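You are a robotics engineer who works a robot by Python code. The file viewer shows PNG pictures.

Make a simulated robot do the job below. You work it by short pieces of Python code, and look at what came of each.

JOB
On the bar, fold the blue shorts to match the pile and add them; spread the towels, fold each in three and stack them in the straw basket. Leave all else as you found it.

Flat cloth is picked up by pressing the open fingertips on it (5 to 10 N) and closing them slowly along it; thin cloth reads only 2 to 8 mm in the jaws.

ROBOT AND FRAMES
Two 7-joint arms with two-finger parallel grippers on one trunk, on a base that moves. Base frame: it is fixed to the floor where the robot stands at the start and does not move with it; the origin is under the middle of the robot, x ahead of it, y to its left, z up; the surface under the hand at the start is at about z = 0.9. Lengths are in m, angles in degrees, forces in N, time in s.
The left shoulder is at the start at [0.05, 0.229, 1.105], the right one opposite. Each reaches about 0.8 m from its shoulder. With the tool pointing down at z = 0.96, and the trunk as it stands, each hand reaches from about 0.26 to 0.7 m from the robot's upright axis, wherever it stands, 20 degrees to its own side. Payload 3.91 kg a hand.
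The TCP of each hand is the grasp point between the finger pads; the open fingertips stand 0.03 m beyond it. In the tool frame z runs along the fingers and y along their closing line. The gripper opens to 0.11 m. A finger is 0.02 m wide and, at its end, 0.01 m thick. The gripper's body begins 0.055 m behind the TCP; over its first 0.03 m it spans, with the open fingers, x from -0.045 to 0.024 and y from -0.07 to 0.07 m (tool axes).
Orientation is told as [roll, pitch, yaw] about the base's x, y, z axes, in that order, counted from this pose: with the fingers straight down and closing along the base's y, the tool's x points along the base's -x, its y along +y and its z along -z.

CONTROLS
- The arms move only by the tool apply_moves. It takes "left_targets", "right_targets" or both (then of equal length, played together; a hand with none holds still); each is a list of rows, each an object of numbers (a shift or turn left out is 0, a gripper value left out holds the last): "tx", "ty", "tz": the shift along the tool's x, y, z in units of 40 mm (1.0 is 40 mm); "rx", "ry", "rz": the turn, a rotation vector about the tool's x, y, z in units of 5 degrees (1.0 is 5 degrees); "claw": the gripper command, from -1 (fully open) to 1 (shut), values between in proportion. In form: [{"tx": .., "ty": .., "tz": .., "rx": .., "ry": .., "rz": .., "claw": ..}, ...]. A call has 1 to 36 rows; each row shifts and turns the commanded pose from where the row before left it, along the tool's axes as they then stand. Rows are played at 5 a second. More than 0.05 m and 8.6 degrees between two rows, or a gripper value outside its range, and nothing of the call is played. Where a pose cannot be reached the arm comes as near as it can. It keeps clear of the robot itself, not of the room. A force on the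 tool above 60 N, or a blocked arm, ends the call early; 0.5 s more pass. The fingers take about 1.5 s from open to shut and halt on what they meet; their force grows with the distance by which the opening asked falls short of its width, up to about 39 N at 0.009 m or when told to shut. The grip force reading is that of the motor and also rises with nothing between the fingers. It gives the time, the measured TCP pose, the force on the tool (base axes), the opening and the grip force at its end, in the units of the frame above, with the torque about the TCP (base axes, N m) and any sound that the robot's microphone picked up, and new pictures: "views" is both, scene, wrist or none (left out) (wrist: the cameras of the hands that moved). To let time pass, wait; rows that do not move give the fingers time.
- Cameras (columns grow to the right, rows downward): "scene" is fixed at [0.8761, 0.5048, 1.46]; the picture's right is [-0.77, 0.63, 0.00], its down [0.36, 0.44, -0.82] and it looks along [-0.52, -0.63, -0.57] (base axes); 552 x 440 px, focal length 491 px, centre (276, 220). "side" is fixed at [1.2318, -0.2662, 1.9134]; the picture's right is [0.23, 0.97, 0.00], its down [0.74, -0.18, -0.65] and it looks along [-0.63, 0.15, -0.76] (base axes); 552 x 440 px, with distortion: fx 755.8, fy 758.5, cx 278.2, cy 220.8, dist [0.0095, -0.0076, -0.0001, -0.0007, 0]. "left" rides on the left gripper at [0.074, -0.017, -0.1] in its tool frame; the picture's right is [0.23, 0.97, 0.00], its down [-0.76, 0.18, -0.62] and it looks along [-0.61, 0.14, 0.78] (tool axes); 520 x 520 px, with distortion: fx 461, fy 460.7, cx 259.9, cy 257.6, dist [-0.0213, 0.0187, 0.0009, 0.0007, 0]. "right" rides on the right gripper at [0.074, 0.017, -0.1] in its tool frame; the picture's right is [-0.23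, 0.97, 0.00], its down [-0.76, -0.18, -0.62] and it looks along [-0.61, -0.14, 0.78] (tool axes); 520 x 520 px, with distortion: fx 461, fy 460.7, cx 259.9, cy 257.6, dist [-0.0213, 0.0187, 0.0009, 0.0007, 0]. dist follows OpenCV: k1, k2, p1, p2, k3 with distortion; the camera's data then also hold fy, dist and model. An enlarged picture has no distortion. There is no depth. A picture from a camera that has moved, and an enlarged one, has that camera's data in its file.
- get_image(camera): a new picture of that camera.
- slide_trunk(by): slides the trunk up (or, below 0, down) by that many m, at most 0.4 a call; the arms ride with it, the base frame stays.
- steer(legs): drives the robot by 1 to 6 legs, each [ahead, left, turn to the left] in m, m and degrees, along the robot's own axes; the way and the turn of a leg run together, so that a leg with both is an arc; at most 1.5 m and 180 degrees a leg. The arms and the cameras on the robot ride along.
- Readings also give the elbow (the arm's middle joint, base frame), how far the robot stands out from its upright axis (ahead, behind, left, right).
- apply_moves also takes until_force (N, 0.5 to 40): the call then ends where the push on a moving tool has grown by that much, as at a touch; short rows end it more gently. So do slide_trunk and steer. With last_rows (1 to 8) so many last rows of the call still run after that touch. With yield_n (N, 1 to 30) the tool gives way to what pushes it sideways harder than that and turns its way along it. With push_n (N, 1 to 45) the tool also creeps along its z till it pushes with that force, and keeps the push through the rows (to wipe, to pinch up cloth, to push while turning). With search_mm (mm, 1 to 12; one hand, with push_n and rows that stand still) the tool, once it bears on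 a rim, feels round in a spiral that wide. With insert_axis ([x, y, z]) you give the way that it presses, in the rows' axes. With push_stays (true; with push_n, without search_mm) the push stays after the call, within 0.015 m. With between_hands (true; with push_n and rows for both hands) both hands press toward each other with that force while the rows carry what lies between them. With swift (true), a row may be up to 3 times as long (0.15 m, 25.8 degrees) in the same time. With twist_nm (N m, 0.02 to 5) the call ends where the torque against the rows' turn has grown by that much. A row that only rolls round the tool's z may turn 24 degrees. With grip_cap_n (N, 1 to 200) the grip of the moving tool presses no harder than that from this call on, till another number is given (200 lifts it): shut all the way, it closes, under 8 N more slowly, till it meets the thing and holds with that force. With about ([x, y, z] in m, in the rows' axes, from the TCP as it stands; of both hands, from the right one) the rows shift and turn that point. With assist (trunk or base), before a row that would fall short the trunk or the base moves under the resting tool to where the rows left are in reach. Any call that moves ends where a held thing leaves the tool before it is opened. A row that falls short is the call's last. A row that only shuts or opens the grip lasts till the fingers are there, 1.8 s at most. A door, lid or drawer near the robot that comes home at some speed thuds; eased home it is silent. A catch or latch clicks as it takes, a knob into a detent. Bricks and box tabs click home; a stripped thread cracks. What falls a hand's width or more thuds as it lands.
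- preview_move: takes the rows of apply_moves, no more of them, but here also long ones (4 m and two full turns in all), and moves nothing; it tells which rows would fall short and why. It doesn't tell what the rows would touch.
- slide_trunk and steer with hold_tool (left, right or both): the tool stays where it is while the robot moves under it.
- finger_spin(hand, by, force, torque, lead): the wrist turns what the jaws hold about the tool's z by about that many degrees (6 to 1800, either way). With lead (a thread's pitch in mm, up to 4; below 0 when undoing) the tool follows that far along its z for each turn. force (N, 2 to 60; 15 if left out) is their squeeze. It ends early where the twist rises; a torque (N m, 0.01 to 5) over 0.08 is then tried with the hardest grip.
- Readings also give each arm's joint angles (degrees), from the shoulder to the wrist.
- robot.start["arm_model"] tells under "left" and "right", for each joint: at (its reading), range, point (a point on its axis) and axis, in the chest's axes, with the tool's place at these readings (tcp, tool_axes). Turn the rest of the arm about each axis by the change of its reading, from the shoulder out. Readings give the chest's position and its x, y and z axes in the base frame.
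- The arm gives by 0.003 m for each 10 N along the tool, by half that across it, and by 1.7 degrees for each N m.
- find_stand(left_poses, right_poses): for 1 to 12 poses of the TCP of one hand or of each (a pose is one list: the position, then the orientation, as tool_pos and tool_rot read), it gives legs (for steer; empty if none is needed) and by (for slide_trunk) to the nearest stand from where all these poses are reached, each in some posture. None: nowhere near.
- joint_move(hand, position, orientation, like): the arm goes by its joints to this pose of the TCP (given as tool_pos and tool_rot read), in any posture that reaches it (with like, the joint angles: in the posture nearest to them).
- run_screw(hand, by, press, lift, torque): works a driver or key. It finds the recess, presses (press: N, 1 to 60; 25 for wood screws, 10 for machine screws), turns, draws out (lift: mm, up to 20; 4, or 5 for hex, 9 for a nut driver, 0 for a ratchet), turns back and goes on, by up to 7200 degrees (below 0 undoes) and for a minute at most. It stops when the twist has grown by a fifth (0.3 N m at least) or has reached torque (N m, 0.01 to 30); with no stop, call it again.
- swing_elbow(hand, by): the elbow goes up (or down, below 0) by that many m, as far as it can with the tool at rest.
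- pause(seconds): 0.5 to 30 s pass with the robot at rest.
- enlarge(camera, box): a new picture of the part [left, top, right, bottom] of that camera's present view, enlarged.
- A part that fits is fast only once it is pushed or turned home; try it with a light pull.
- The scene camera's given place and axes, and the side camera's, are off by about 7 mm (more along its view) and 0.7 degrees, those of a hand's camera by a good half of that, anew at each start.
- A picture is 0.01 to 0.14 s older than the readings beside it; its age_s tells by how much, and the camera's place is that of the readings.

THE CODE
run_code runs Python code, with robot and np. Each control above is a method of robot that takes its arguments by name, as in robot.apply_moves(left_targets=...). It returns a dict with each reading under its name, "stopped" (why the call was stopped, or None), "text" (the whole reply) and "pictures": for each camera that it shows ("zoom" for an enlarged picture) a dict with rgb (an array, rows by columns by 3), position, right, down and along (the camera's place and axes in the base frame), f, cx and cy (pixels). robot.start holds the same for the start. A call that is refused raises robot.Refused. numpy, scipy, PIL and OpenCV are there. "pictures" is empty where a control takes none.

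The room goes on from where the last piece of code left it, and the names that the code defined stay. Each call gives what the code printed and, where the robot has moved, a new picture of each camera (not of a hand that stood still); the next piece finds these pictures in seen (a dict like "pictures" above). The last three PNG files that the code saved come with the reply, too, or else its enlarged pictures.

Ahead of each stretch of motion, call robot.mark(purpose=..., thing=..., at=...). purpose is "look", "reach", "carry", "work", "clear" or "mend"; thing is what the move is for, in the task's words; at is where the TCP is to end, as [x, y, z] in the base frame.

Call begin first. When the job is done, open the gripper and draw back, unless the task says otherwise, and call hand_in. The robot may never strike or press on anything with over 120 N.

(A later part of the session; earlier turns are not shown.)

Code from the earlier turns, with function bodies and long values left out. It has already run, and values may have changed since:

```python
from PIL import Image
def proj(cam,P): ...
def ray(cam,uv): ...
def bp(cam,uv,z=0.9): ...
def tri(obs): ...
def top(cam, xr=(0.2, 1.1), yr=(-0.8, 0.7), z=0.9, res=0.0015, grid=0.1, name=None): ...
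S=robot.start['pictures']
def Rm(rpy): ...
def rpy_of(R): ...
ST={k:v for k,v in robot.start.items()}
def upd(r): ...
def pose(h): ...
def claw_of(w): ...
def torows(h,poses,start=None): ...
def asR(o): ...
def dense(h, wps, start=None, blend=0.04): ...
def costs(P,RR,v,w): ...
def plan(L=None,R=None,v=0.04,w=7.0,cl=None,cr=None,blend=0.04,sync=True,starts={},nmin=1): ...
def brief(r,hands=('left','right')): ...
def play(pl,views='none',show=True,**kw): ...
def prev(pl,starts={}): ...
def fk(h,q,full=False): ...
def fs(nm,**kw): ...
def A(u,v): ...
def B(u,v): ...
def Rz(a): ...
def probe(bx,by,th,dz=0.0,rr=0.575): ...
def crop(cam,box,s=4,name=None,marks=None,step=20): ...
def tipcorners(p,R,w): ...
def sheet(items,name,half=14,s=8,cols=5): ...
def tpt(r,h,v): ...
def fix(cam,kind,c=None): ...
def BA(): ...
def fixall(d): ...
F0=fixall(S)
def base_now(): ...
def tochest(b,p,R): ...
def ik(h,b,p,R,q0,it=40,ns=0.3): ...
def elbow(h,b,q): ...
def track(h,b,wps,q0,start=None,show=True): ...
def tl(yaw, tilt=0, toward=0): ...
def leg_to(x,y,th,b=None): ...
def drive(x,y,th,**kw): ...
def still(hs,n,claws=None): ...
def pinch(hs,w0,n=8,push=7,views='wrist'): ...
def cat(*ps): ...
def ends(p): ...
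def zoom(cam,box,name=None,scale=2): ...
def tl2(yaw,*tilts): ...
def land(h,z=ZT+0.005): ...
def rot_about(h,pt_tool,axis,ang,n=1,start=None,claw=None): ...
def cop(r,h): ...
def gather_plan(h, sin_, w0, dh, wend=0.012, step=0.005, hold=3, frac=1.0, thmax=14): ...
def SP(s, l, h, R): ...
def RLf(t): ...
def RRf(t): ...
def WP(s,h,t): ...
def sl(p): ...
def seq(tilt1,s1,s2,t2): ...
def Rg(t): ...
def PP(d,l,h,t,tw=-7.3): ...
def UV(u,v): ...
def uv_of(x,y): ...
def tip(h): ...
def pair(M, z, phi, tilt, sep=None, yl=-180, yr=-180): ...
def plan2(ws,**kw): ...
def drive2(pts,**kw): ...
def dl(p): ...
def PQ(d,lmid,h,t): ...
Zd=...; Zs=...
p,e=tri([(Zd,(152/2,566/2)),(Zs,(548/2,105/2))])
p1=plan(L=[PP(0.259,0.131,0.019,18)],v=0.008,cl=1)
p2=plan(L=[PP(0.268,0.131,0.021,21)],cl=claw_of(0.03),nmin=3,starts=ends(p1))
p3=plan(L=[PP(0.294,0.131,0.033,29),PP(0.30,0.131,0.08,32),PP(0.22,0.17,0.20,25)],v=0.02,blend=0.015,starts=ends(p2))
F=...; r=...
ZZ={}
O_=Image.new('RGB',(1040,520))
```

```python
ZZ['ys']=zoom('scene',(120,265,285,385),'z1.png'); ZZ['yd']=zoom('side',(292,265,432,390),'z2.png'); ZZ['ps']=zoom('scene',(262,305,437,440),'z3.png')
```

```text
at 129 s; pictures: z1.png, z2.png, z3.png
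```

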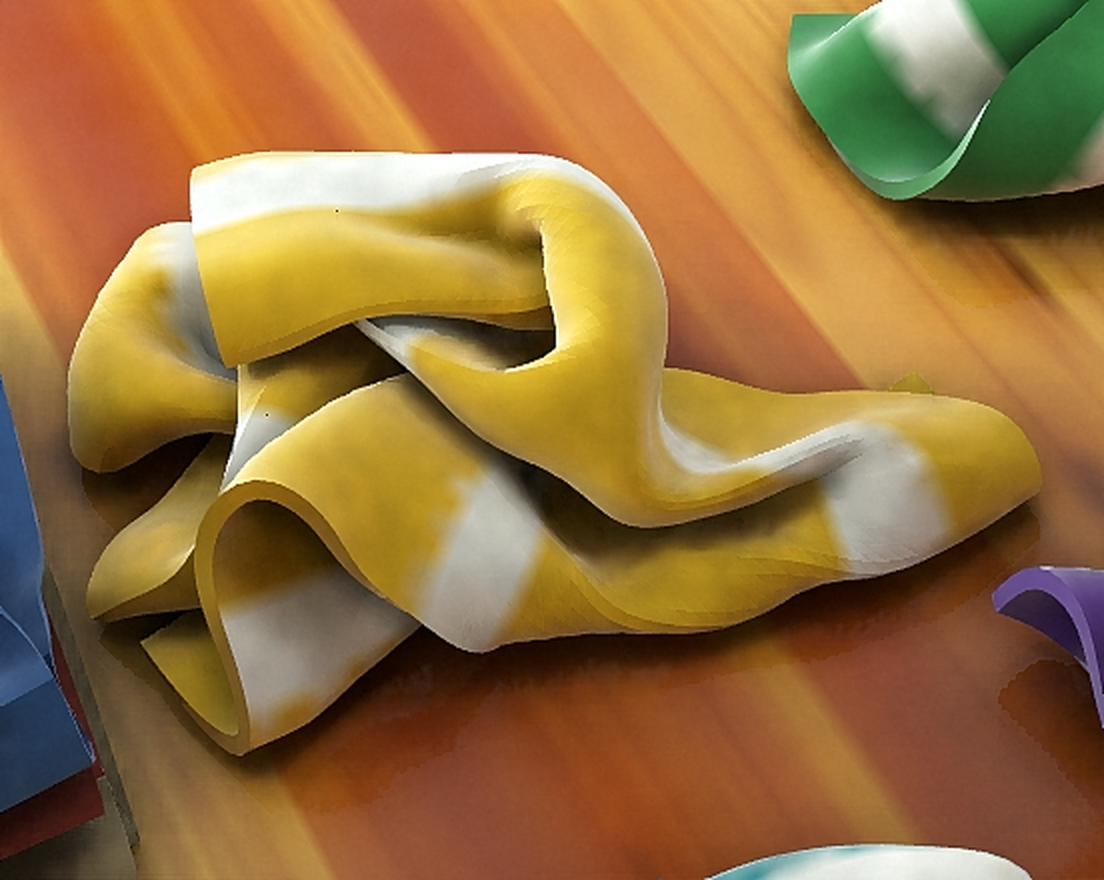

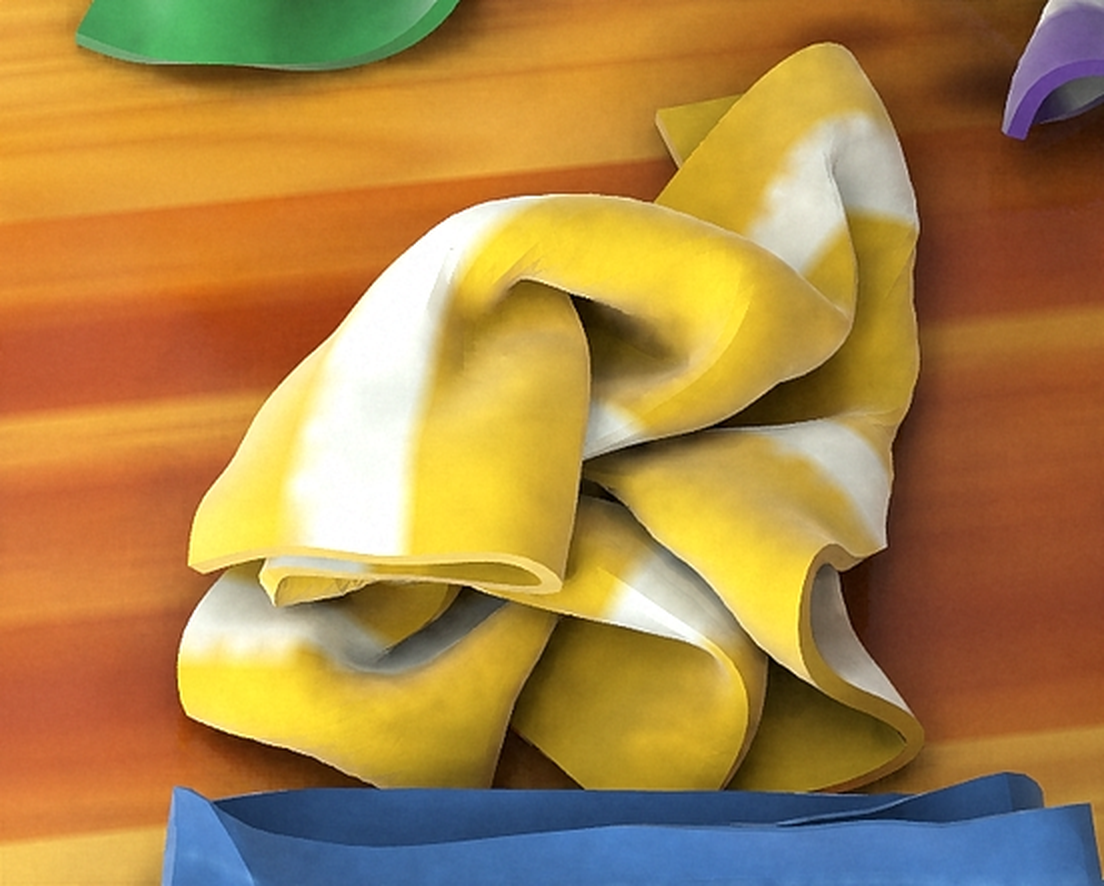

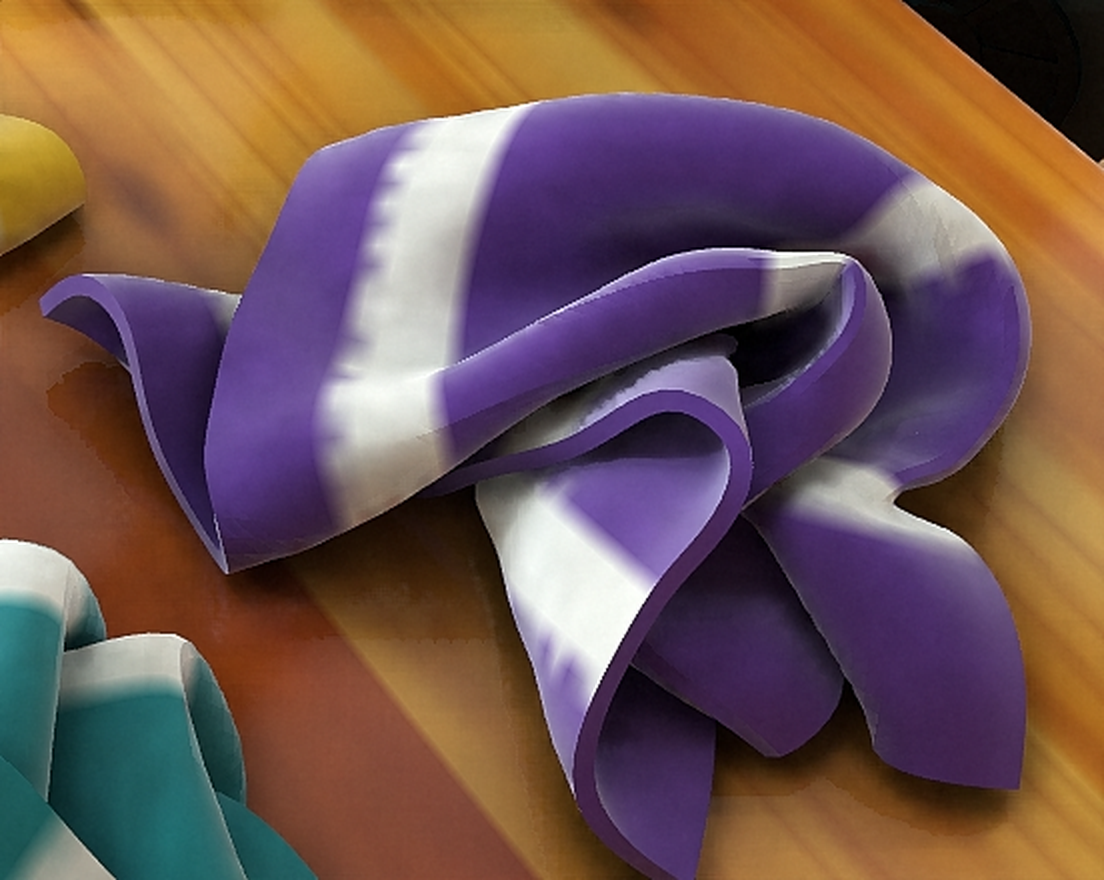

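```python
def zp(Z,u,v): return (Z,(u/2,v/2))
def T(*obs):
    p,e=tri(list(obs)); return np.round(p,4),np.round(max(e)*1000,1)
gs,gd=ZZ['gs'],ZZ['gd']
print('A',T(zp(gs,62,470),zp(gd,233,803)))
print('edge bottom',T(zp(gs,178,665),zp(gd,650,800)))
print('B',T((F0['left'],(107,38)),zp(gd,478,115)))
print('C',T(zp(gs,657,225),zp(gd,207,120)))
print('stripe start',T(zp(gs,135,470),zp(gd,295,705)))
top(gd,xr=(0.3,0.56),yr=(-0.12,0.16),res=0.0003,name='z1.png',z=0.91,grid=0.02)
b=base_now()
def body(p,b=None):
    b=b or base_now(); return Rz(b[2])@np.array([p[0],p[1],0])+[b[0],b[1],p[2]]
bF=(*UV(0.10,-0.22),-6.2,1.165)
pl=plan(L=[([0.80,-0.15,1.15],tl2(-85,(10,-20))),(body([0.42,0.2,1.12]),tl(-40))],v=0.045,w=8)
prev(pl)
```

```text
A (array([ 0.5057, -0.0693,  0.9055]), np.float64(0.5))
edge bottom (array([0.5287, 0.0087, 0.9115]), np.float64(0.2))
B (array([0.3485, 0.0233, 0.9149]), np.float64(1.1))
C (array([ 0.3437, -0.034 ,  0.9232]), np.float64(0.4))
stripe start (array([ 0.4934, -0.053 ,  0.9122]), np.float64(2.2))
17 rows: every row is in reach
at 129 s; pictures: scene, side, z1.png
```

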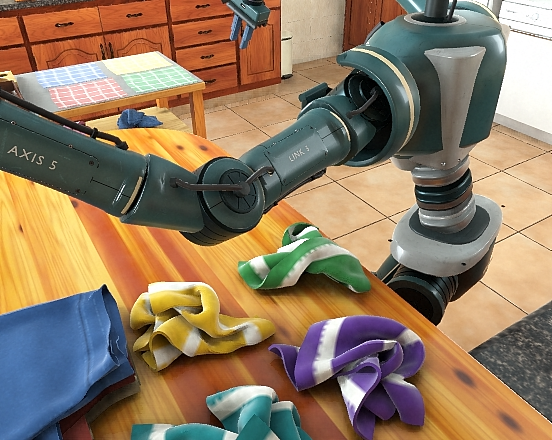

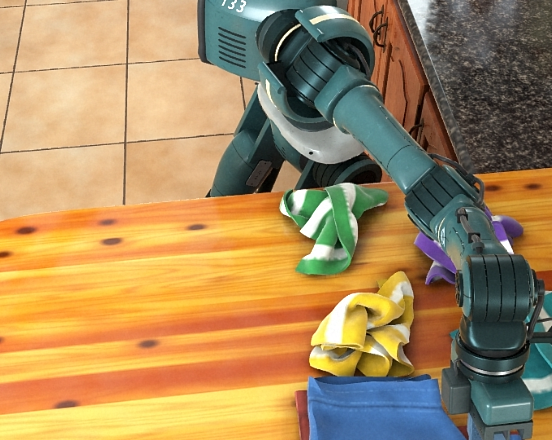

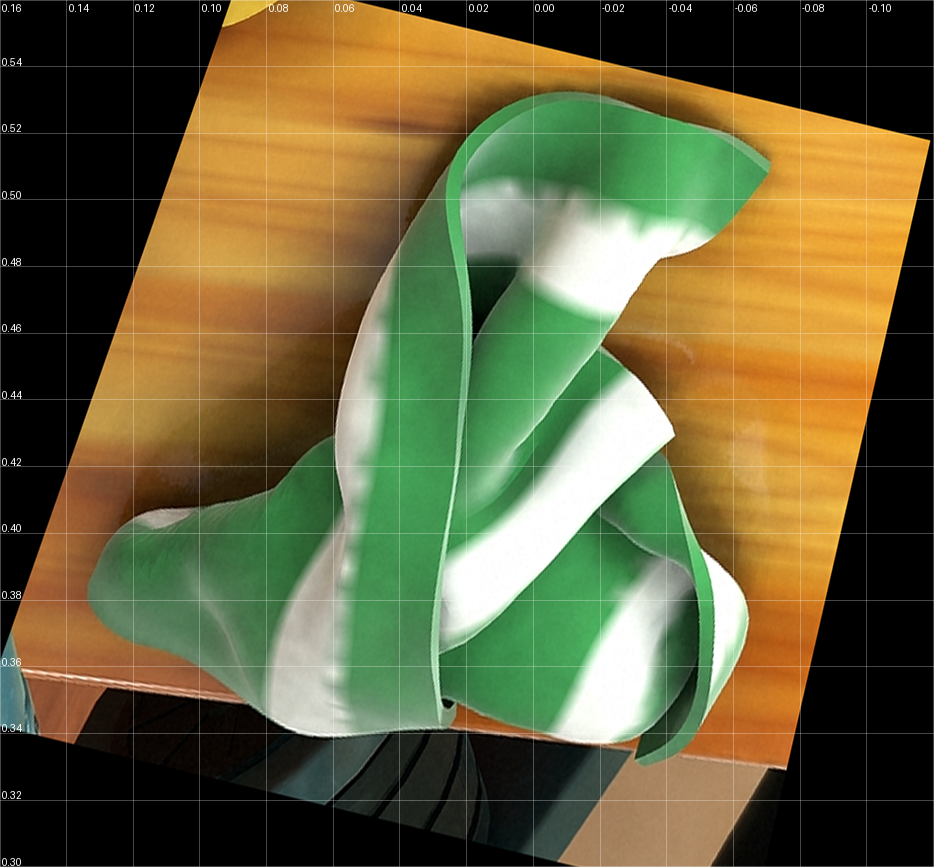

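```python
robot.mark(purpose='reach',thing='green towel',at=[0.507,-0.04,0.94])
pl=plan(L=[([0.80,-0.15,1.15],tl2(-75,(10,-20))),(body([0.44,0.2,1.10]),tl(-10))],v=0.045,w=8,cl=claw_of(0.04))
r=prev(pl); assert 'short' not in r['text']
r=play(pl,show=False); print(ST['left_elbow'],ST['left_joint angles'])
r=drive2([(*UV(0.085,-0.10),-40),(*UV(0.095,-0.22),-6.2)])
pl=plan(L=[([0.507,-0.040,0.995],tl(65))],cl=claw_of(0.04))
r=prev(pl)
if 'short' not in r['text']:
    r=play(pl,views='wrist'); F=fixall(r['pictures'])
    crop(F['left'],(0,0,520,400),s=2,marks=proj(F['left'],land('left',0.907))[0],name='z2.png',step=50)
```

```text
17 rows: every row is in reach
[0.5901, -0.136, 1.2611] [115.8, 46.0, -100.4, 102.2, 109.5, -94.1, 121.6]
legs [[0.0825, -0.0853, 35.7], [0.0451, -0.1136, 33.8]] took 3.7
t=138.4 stopped=None
 left p=[0.5307, -0.0796, 1.1017] r=[-0.2, 0.5, 59.0] F=[-0.1, -0.3, 0.0] w=0.0397 g=0.1 j=[116, 46, -100, 102, 110, -94, 122]
 right p=[0.6644, -0.4832, 1.1195] r=[25.3, 0.2, -101.8] F=[0.2, 0.6, -1.0] w=0.0301 g=0.0 j=[117, 28, -112, 73, -83, 71, -42]
 base [0.0668, -0.2252, -7.3] chest [0.0655, -0.2239, 1.1647]
  > stops so far: 1
 uv [ 0.091 -0.217]
4 rows: every row is in reach
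t=140.3 stopped=None
 left p=[0.5085, -0.0375, 0.9952] r=[0.2, 0.0, 65.0] F=[-0.1, -0.3, 0.1] w=0.0397 g=0.0 j=[108, 56, -108, 114, 98, -84, 128]
 base [0.0668, -0.2255, -7.3] chest [0.066, -0.2245, 1.1637]
  > left joints allow a turn about the tool's z of: [300.0, -40.0]
  > stops so far: 1
at 140 s; pictures: scene, right, left, side, z2.png
```

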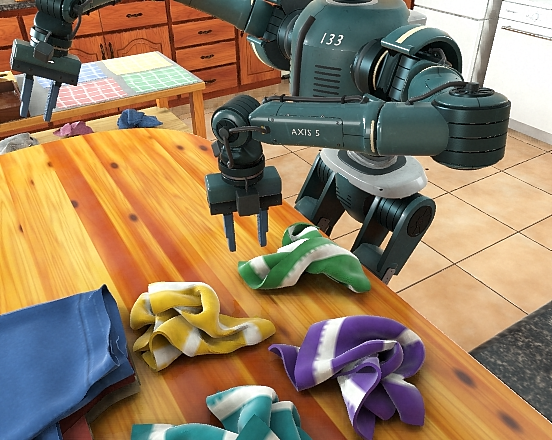

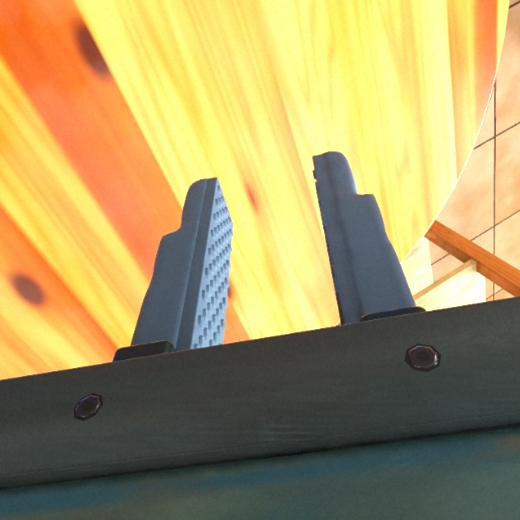

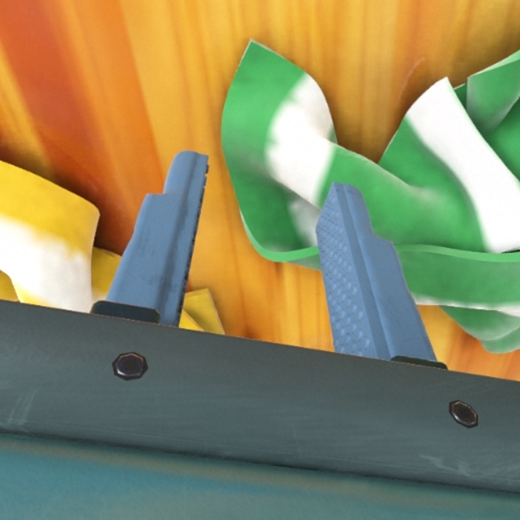

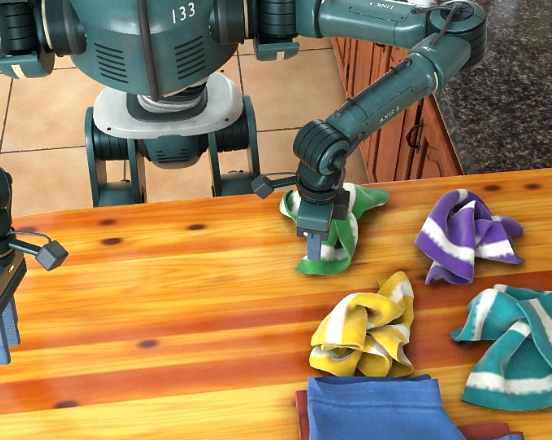

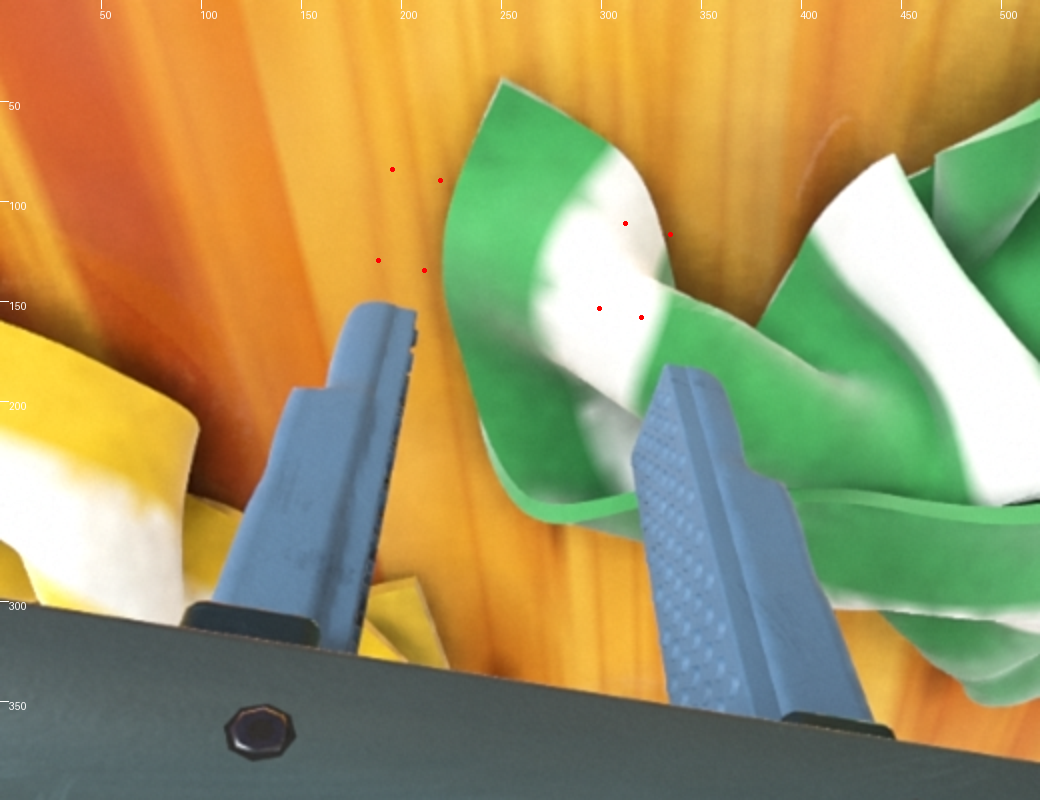

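```python
ZL={'left':0.9055,'right':0.9035}   # told fingertip height on the bare bar
def at_tip(xy,z,R): return (np.array([xy[0],xy[1],z])-R@np.array([0,0,0.03]),R)
def grab(spec,push=6,nstill=5,views='wrist',wend=0.01,cap=None,v=0.02,frac=1.0):
    # spec[h]=(xy of TCP, yaw, sign of inner finger, opening, cloth thickness under the inner finger)
    wp={}
    for h,(xy,yaw,sg,w0,dh,*ex) in spec.items():
        th=np.degrees(np.arcsin(dh/(w0+0.01))); R=tl2(yaw,(th,yaw+90*sg),*ex)
        wp[h]=[at_tip(xy,ZL[h]+dh/2+0.007,R)]
    pl=plan(L=wp.get('left'),R=wp.get('right'),v=v); r=play(pl,show=False)
    assert not r['stopped'],r['text']
    pl={h:gather_plan(h,s[2],ST[h+'_grip_width'],s[4],wend=wend,thmax=12,hold=3,frac=frac) for h,s in spec.items()}
    n=max(len(v) for v in pl.values())
    for h in pl: pl[h]=[(*pose(h),None)]*(nstill+n-len(pl[h]))+pl[h]
    kw={} if cap is None else dict(grip_cap_n=cap)
    r=play(pl,push_n=push,views=views,**kw); return r
r=grab({'left':((0.5065,-0.0415),65,1,0.04,0.003)},cap=20)
```

```text
t=144.7 stopped=None
 left p=[0.4966, -0.0368, 0.94] r=[8.4, -0.1, 65.1] F=[0.9, -1.0, 4.5] w=0.0061 g=16.3 j=[101, 53, -110, 110, 97, -84, 128]
 base [0.0668, -0.2255, -7.3] chest [0.0658, -0.2247, 1.1637]
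  > left joints allow a turn about the tool's z of: [300.0, -40.0]
  > stops so far: 1
at 145 s; pictures: scene, left, side
```

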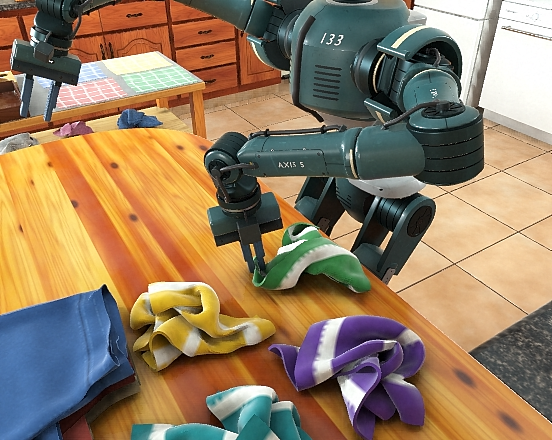

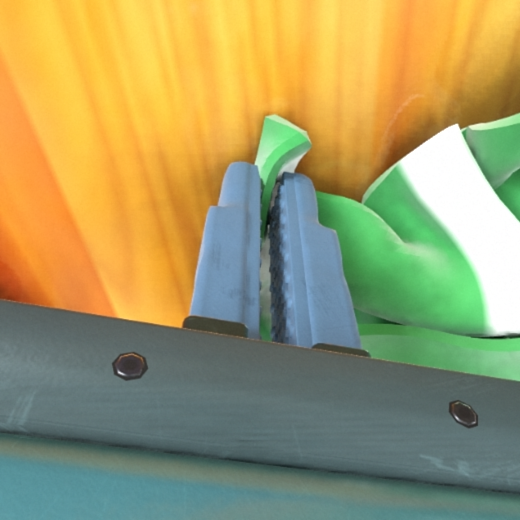

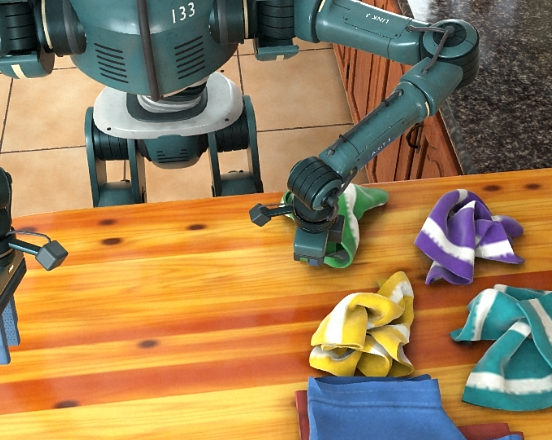

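```python
robot.mark(purpose='work',thing='green towel',at=[0.52,-0.13,1.385])
pl=plan(L=[([0.495,-0.04,1.05],tl(40)),([0.50,-0.08,1.25],tl2(-30,(8,-7))),([0.52,-0.13,1.385],tl2(-97,(22,-7)))],v=0.04,w=8.2,cl=1)
r=prev(pl)
if 'short' not in r['text']:
    r=play(pl,views='both')
```

```text
22 rows: every row is in reach
t=149.8 stopped=None
 left p=[0.5203, -0.1297, 1.3821] r=[21.8, 0.0, -97.4] F=[-0.3, -0.1, -0.6] w=0.0051 g=19.2 j=[144, 27, -95, 74, 115, -107, -41]
 base [0.0668, -0.2255, -7.3] chest [0.0661, -0.2246, 1.1639]
  > left joints allow a turn about the tool's z of: [130.0, -230.0]
  > stops so far: 1
at 150 s; pictures: scene, left, side
```

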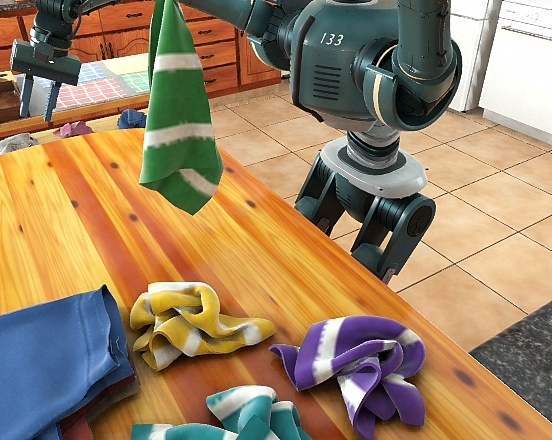

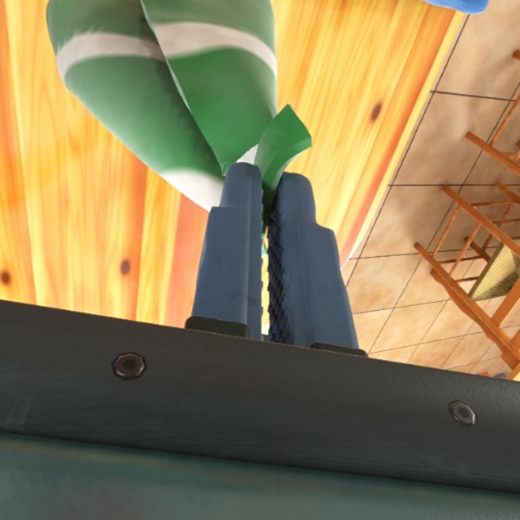

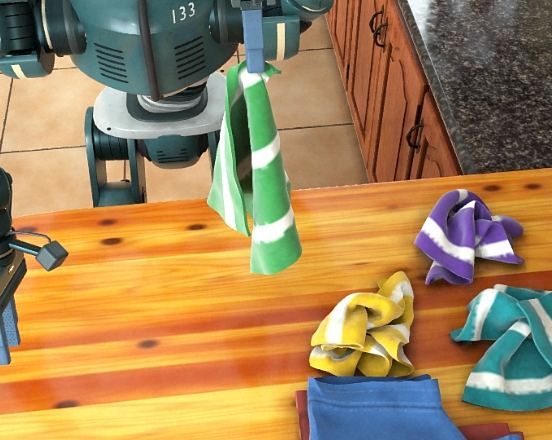

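```python
Zs=zoom('scene',(60,0,330,225),'z1.png'); Zd=zoom('side',(120,50,400,280),'z2.png')
```

```text
at 153 s; pictures: z1.png, z2.png
```

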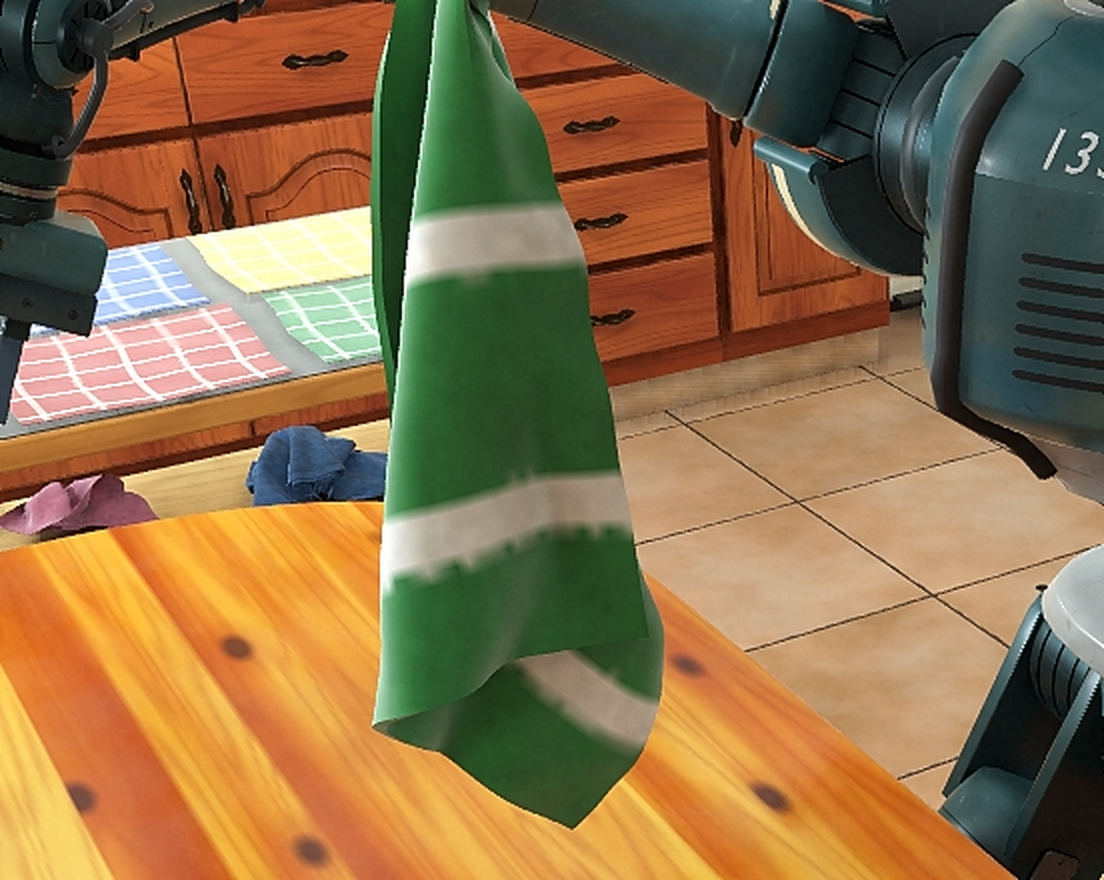

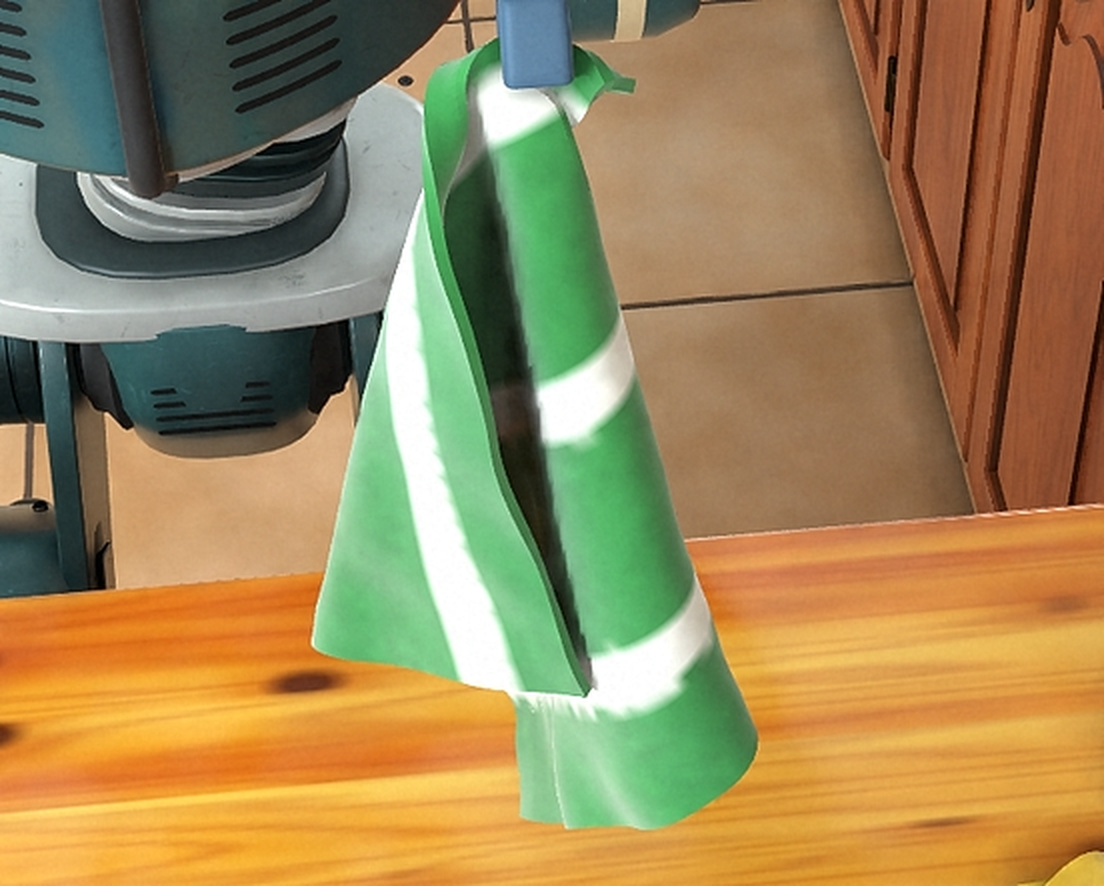

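```python
def dens(pl_,n=40):
    a=np.array(pl_,float); s=np.r_[0,np.cumsum(np.linalg.norm(np.diff(a,axis=0),axis=1))]; t=np.linspace(0,s[-1],n*len(a)); return np.stack([np.interp(t,s,a[:,0]),np.interp(t,s,a[:,1])],1)
def match(Za,pa,Zb,curve):
    best=min((max(tri([zp(Za,*pa),zp(Zb,*q)])[1]),tuple(q)) for q in dens(curve,15)); return T(zp(Za,*pa),zp(Zb,*best[1])),np.round(best[1])
edge_d=[(425,130),(428,190),(442,260),(470,340),(490,410),(505,490),(545,580),(586,694)]
for p in[(398,3),(385,55),(375,110),(374,200),(378,300),(390,390)]: print(p,match(Zs,p,Zd,edge_d))
tp=tip('left'); print('tip',tp)
for z in(1.05,1.075,1.10,1.125): q=bp(Zd,(586/2,694/2),z); print('B?',np.round(q,3),np.linalg.norm(q-tp).round(3),proj(Zs,q)[0]*2, np.round(bp(Zd,(315/2,645/2),z),3))
print('cone bottom',match(Zs,(375,725),Zd,[(522,820),(567,828),(650,828),(720,800),(757,750)]))
print('stripe2',match(Zs,(408,255),Zd,[(542,415),(590,395),(630,345)]),'stripe3',match(Zs,(385,555),Zd,[(595,685),(660,665),(705,605)]))
for z in(0.93,0.95,0.97): print('low',np.round(bp(Zs,(574/2,828/2),z),3))
```

```text
(398, 3) ((array([ 0.5466, -0.1669,  1.3275]), np.float64(0.2)), array([428., 184.]))
(385, 55) ((array([ 0.555 , -0.166 ,  1.3114]), np.float64(0.2)), array([439., 243.]))
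(375, 110) ((array([ 0.5633, -0.1631,  1.2947]), np.float64(0.2)), array([456., 300.]))
(374, 200) ((array([ 0.5713, -0.1578,  1.2661]), np.float64(0.1)), array([481., 380.]))
(378, 300) ((array([ 0.5775, -0.1542,  1.232 ]), np.float64(0.2)), array([501., 467.]))
(390, 390) ((array([ 0.5812, -0.1476,  1.2008]), np.float64(0.0)), array([526., 537.]))
tip [ 0.53134824 -0.13113492  1.35424543]
B? [ 0.53  -0.118  1.05 ] 0.305 [589.38340147 725.3210808 ] [ 0.481 -0.215  1.05 ]
B? [ 0.55  -0.122  1.075] 0.28 [535.79714917 684.94237879] [ 0.502 -0.216  1.075]
B? [ 0.57  -0.126  1.1  ] 0.257 [479.13573676 642.24645979] [ 0.524 -0.218  1.1  ]
B? [ 0.591 -0.13   1.125] 0.237 [419.12663249 597.02796371] [ 0.546 -0.219  1.125]
cone bottom ((array([ 0.6212, -0.121 ,  1.0836]), np.float64(0.0)), array([633., 828.]))
stripe2 ((array([ 0.5759, -0.1267,  1.2548]), np.float64(0.1)), array([581., 399.])) stripe3 ((array([ 0.6091, -0.1126,  1.1551]), np.float64(0.0)), array([648., 669.]))
low [ 0.49  -0.216  0.93 ]
low [ 0.504 -0.189  0.95 ]
low [ 0.518 -0.162  0.97 ]
at 153 s; pictures: none, as the robot has not moved
```

```python
robot.mark(purpose='reach',thing='green towel',at=[0.50,-0.22,1.14])
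RLh=tl2(-215,(20,-7)); RRh=tl2(-90,(65,90))
pl=plan(L=[at_tip((0.515,-0.12),1.345,RLh)],R=[at_tip((0.49,-0.32),1.22,RRh)],w=6.5,cl=1,cr=claw_of(0.04))
r=prev(pl)
if 'short' not in r['text']:
    r=play(pl,views='none'); r=upd(robot.pause(seconds=1.5))
    Zs=zoom('scene',(60,0,330,225),'z1.png'); Zd=zoom('side',(120,50,400,280),'z2.png')
```

```text
20 rows: every row is in reach
t=157.6 stopped=None
 left p=[0.5048, -0.1187, 1.3741] r=[-9.6, 17.6, 143.9] F=[-0.2, -0.3, -0.7] w=0.0048 g=17.6 j=[143, 30, -92, 78, 115, -110, -156]
 right p=[0.4895, -0.3469, 1.2333] r=[0.2, 64.7, -90.2] F=[0.5, 0.4, -0.7] w=0.0400 g=0.0 j=[104, 48, -82, 97, -31, 62, -51]
 base [0.0668, -0.2255, -7.3] chest [0.0661, -0.2246, 1.1637]
  > left joints allow a turn about the tool's z of: [10.0, -340.0]
  > right joints allow a turn about the tool's z of: [260.0, -140.0]
  > stops so far: 1
at 160 s; pictures: scene, right, left, side, z1.png, z2.png
```

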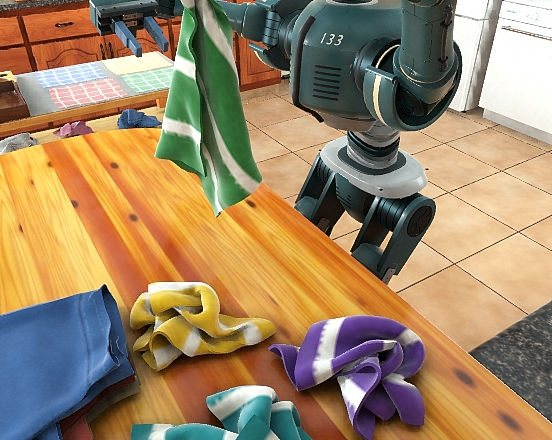

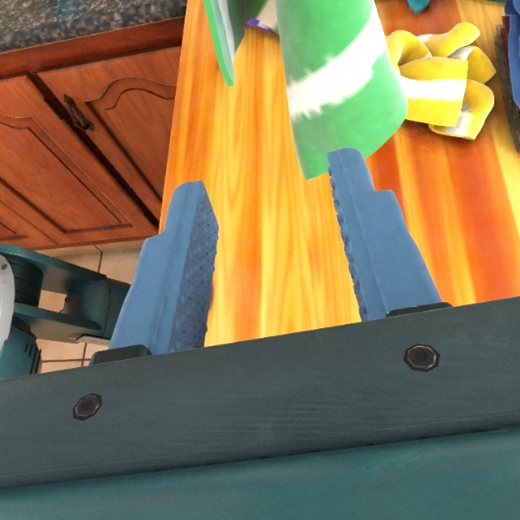

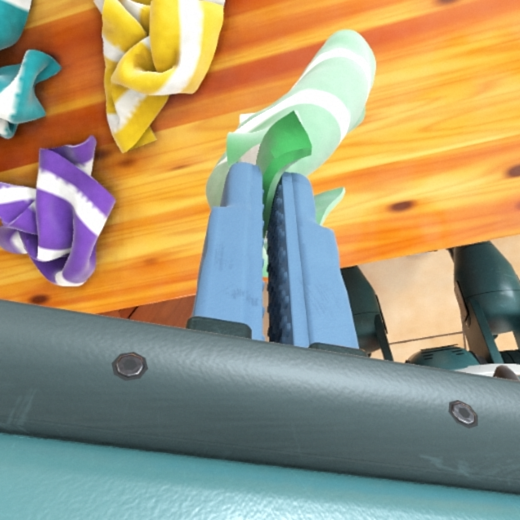

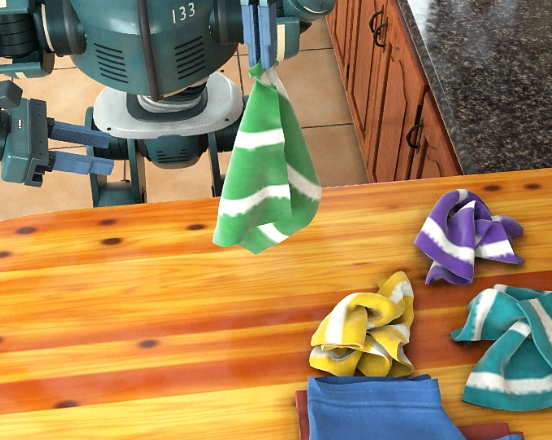

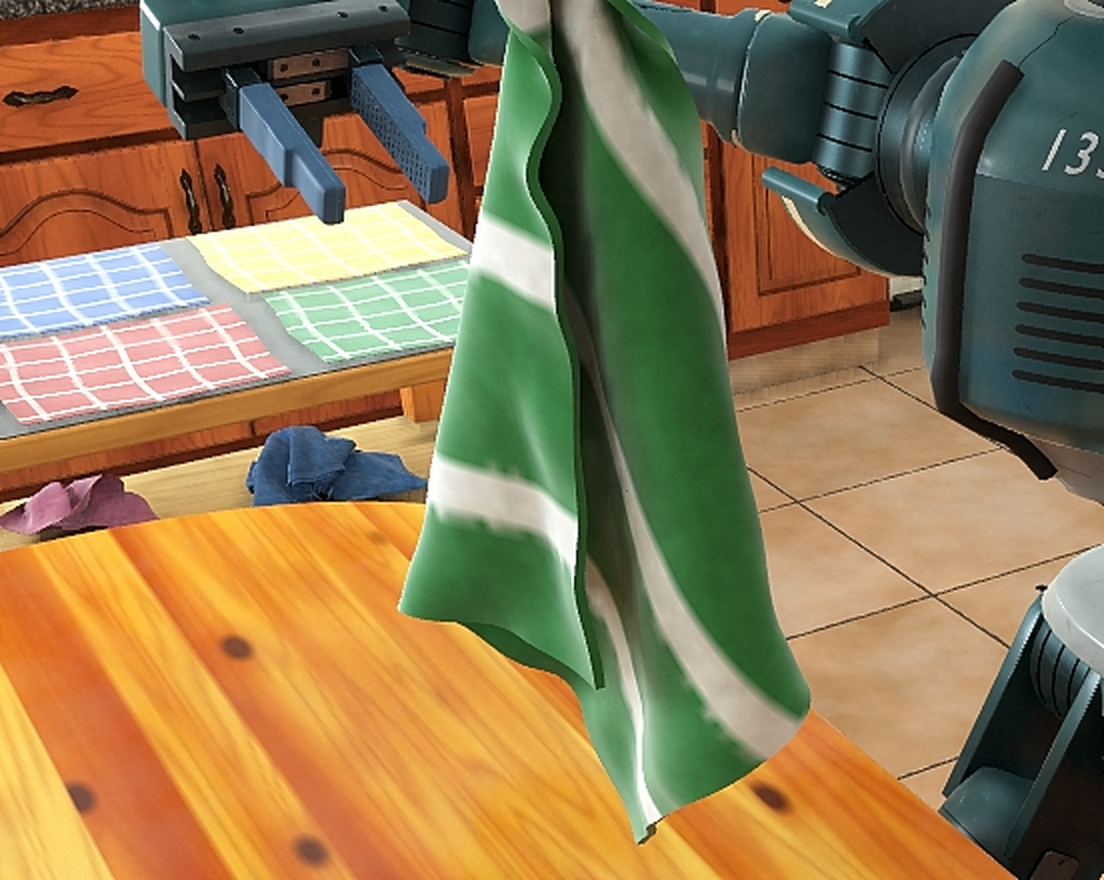

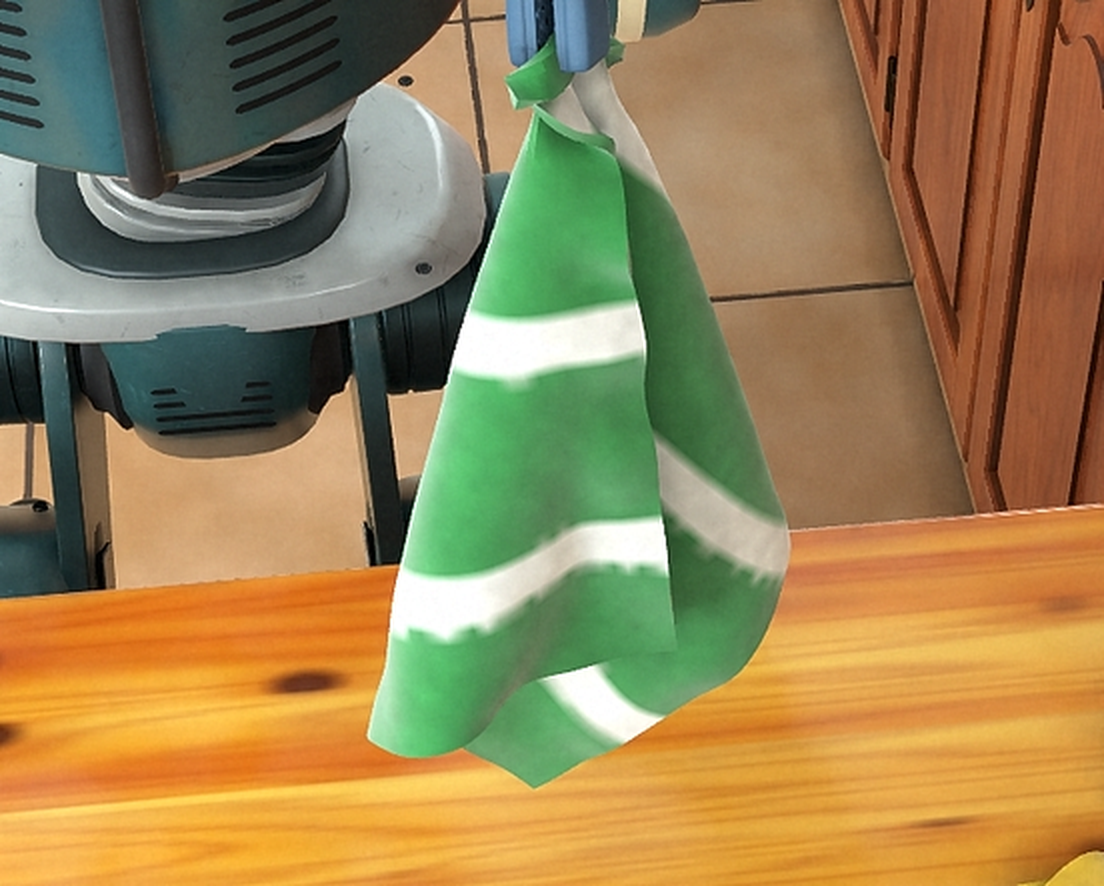

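```python
def snap(c): return fix(robot.get_image(camera=c)['pictures'][c],c)
cr,cl_=snap('right'),snap('left')
crop(cr,(160,0,420,200),s=4,name='z1.png'); crop(cl_,(200,20,400,280),s=4,name='z2.png')
print('B',T((cr,(231,84)),(cl_,(345,188))))
print('D',T(zp(Zs,600,688),zp(Zd,675,652)),'C',T(zp(Zs,643,842),zp(Zd,535,787)),tip('left'))
```

```text
B (array([ 0.4603, -0.1521,  1.1187]), np.float64(0.3))
D (array([ 0.5423, -0.0862,  1.0842]), np.float64(2.3)) C (array([ 0.5014, -0.1344,  0.9665]), np.float64(3.0)) [ 0.5150484  -0.11995294  1.34579645]
at 160 s; pictures: z1.png, z2.png
```

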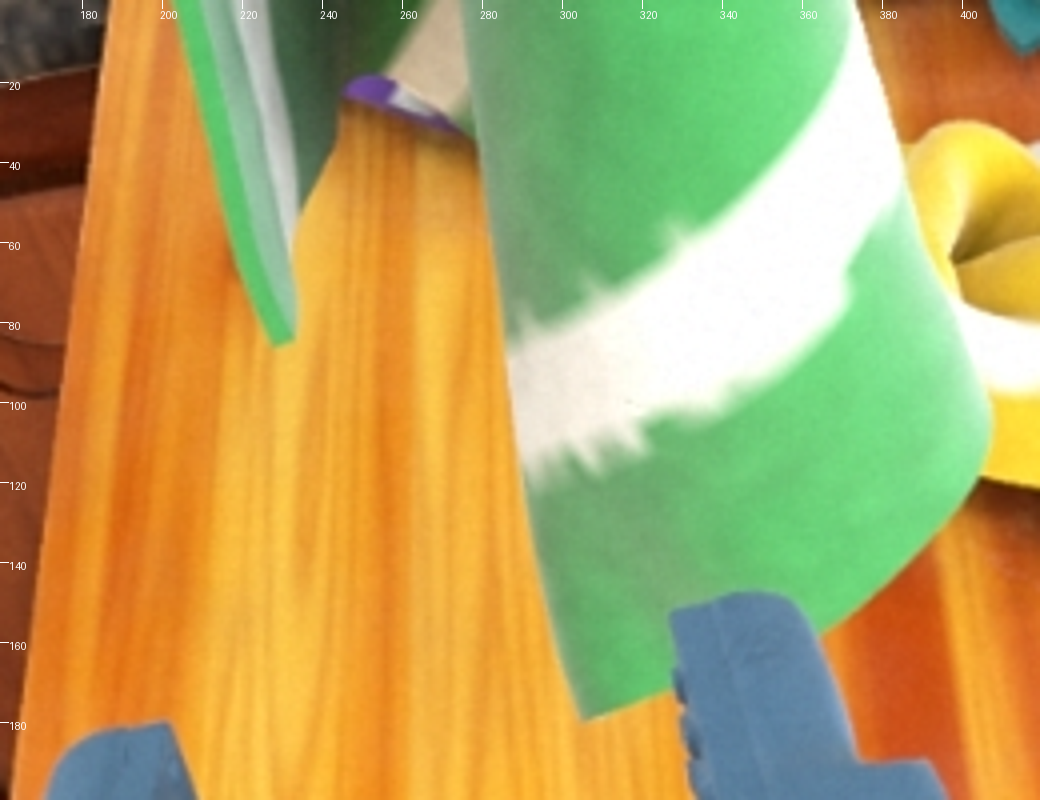

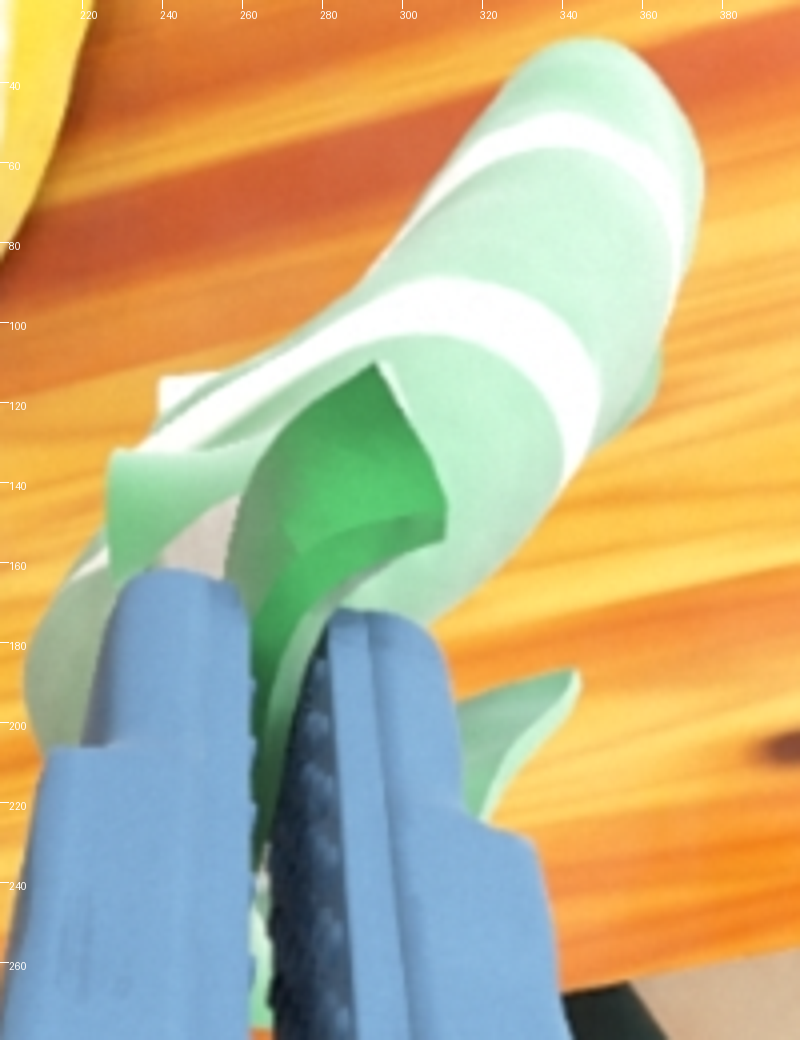

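```python
RB=tl2(-84,(70,96)); Bp=np.array([0.4603,-0.1521,1.1187]); zB=RB[:,2]
tipB=Bp+[0,0.003,0.026]+0.03*zB
pl=plan(R=[(tipB-0.085*zB-0.03*zB,RB),(tipB-0.03*zB,RB)],v=0.025,cr=claw_of(0.04),blend=0.02)
r=prev(pl)
if 'short' not in r['text']: r=play(pl,views='both')
```

```text
10 rows: every row is in reach
t=162.0 stopped=None
 right p=[0.4596, -0.1492, 1.1446] r=[-0.2, 70.2, -84.0] F=[0.5, 0.4, -0.4] w=0.0400 g=0.0 j=[95, 24, -88, 102, -38, 34, -50]
 base [0.0668, -0.2255, -7.3] chest [0.0661, -0.2247, 1.1656]
  > right joints allow a turn about the tool's z of: [300.0, -140.0]
  > stops so far: 1
at 162 s; pictures: scene, right, side
```

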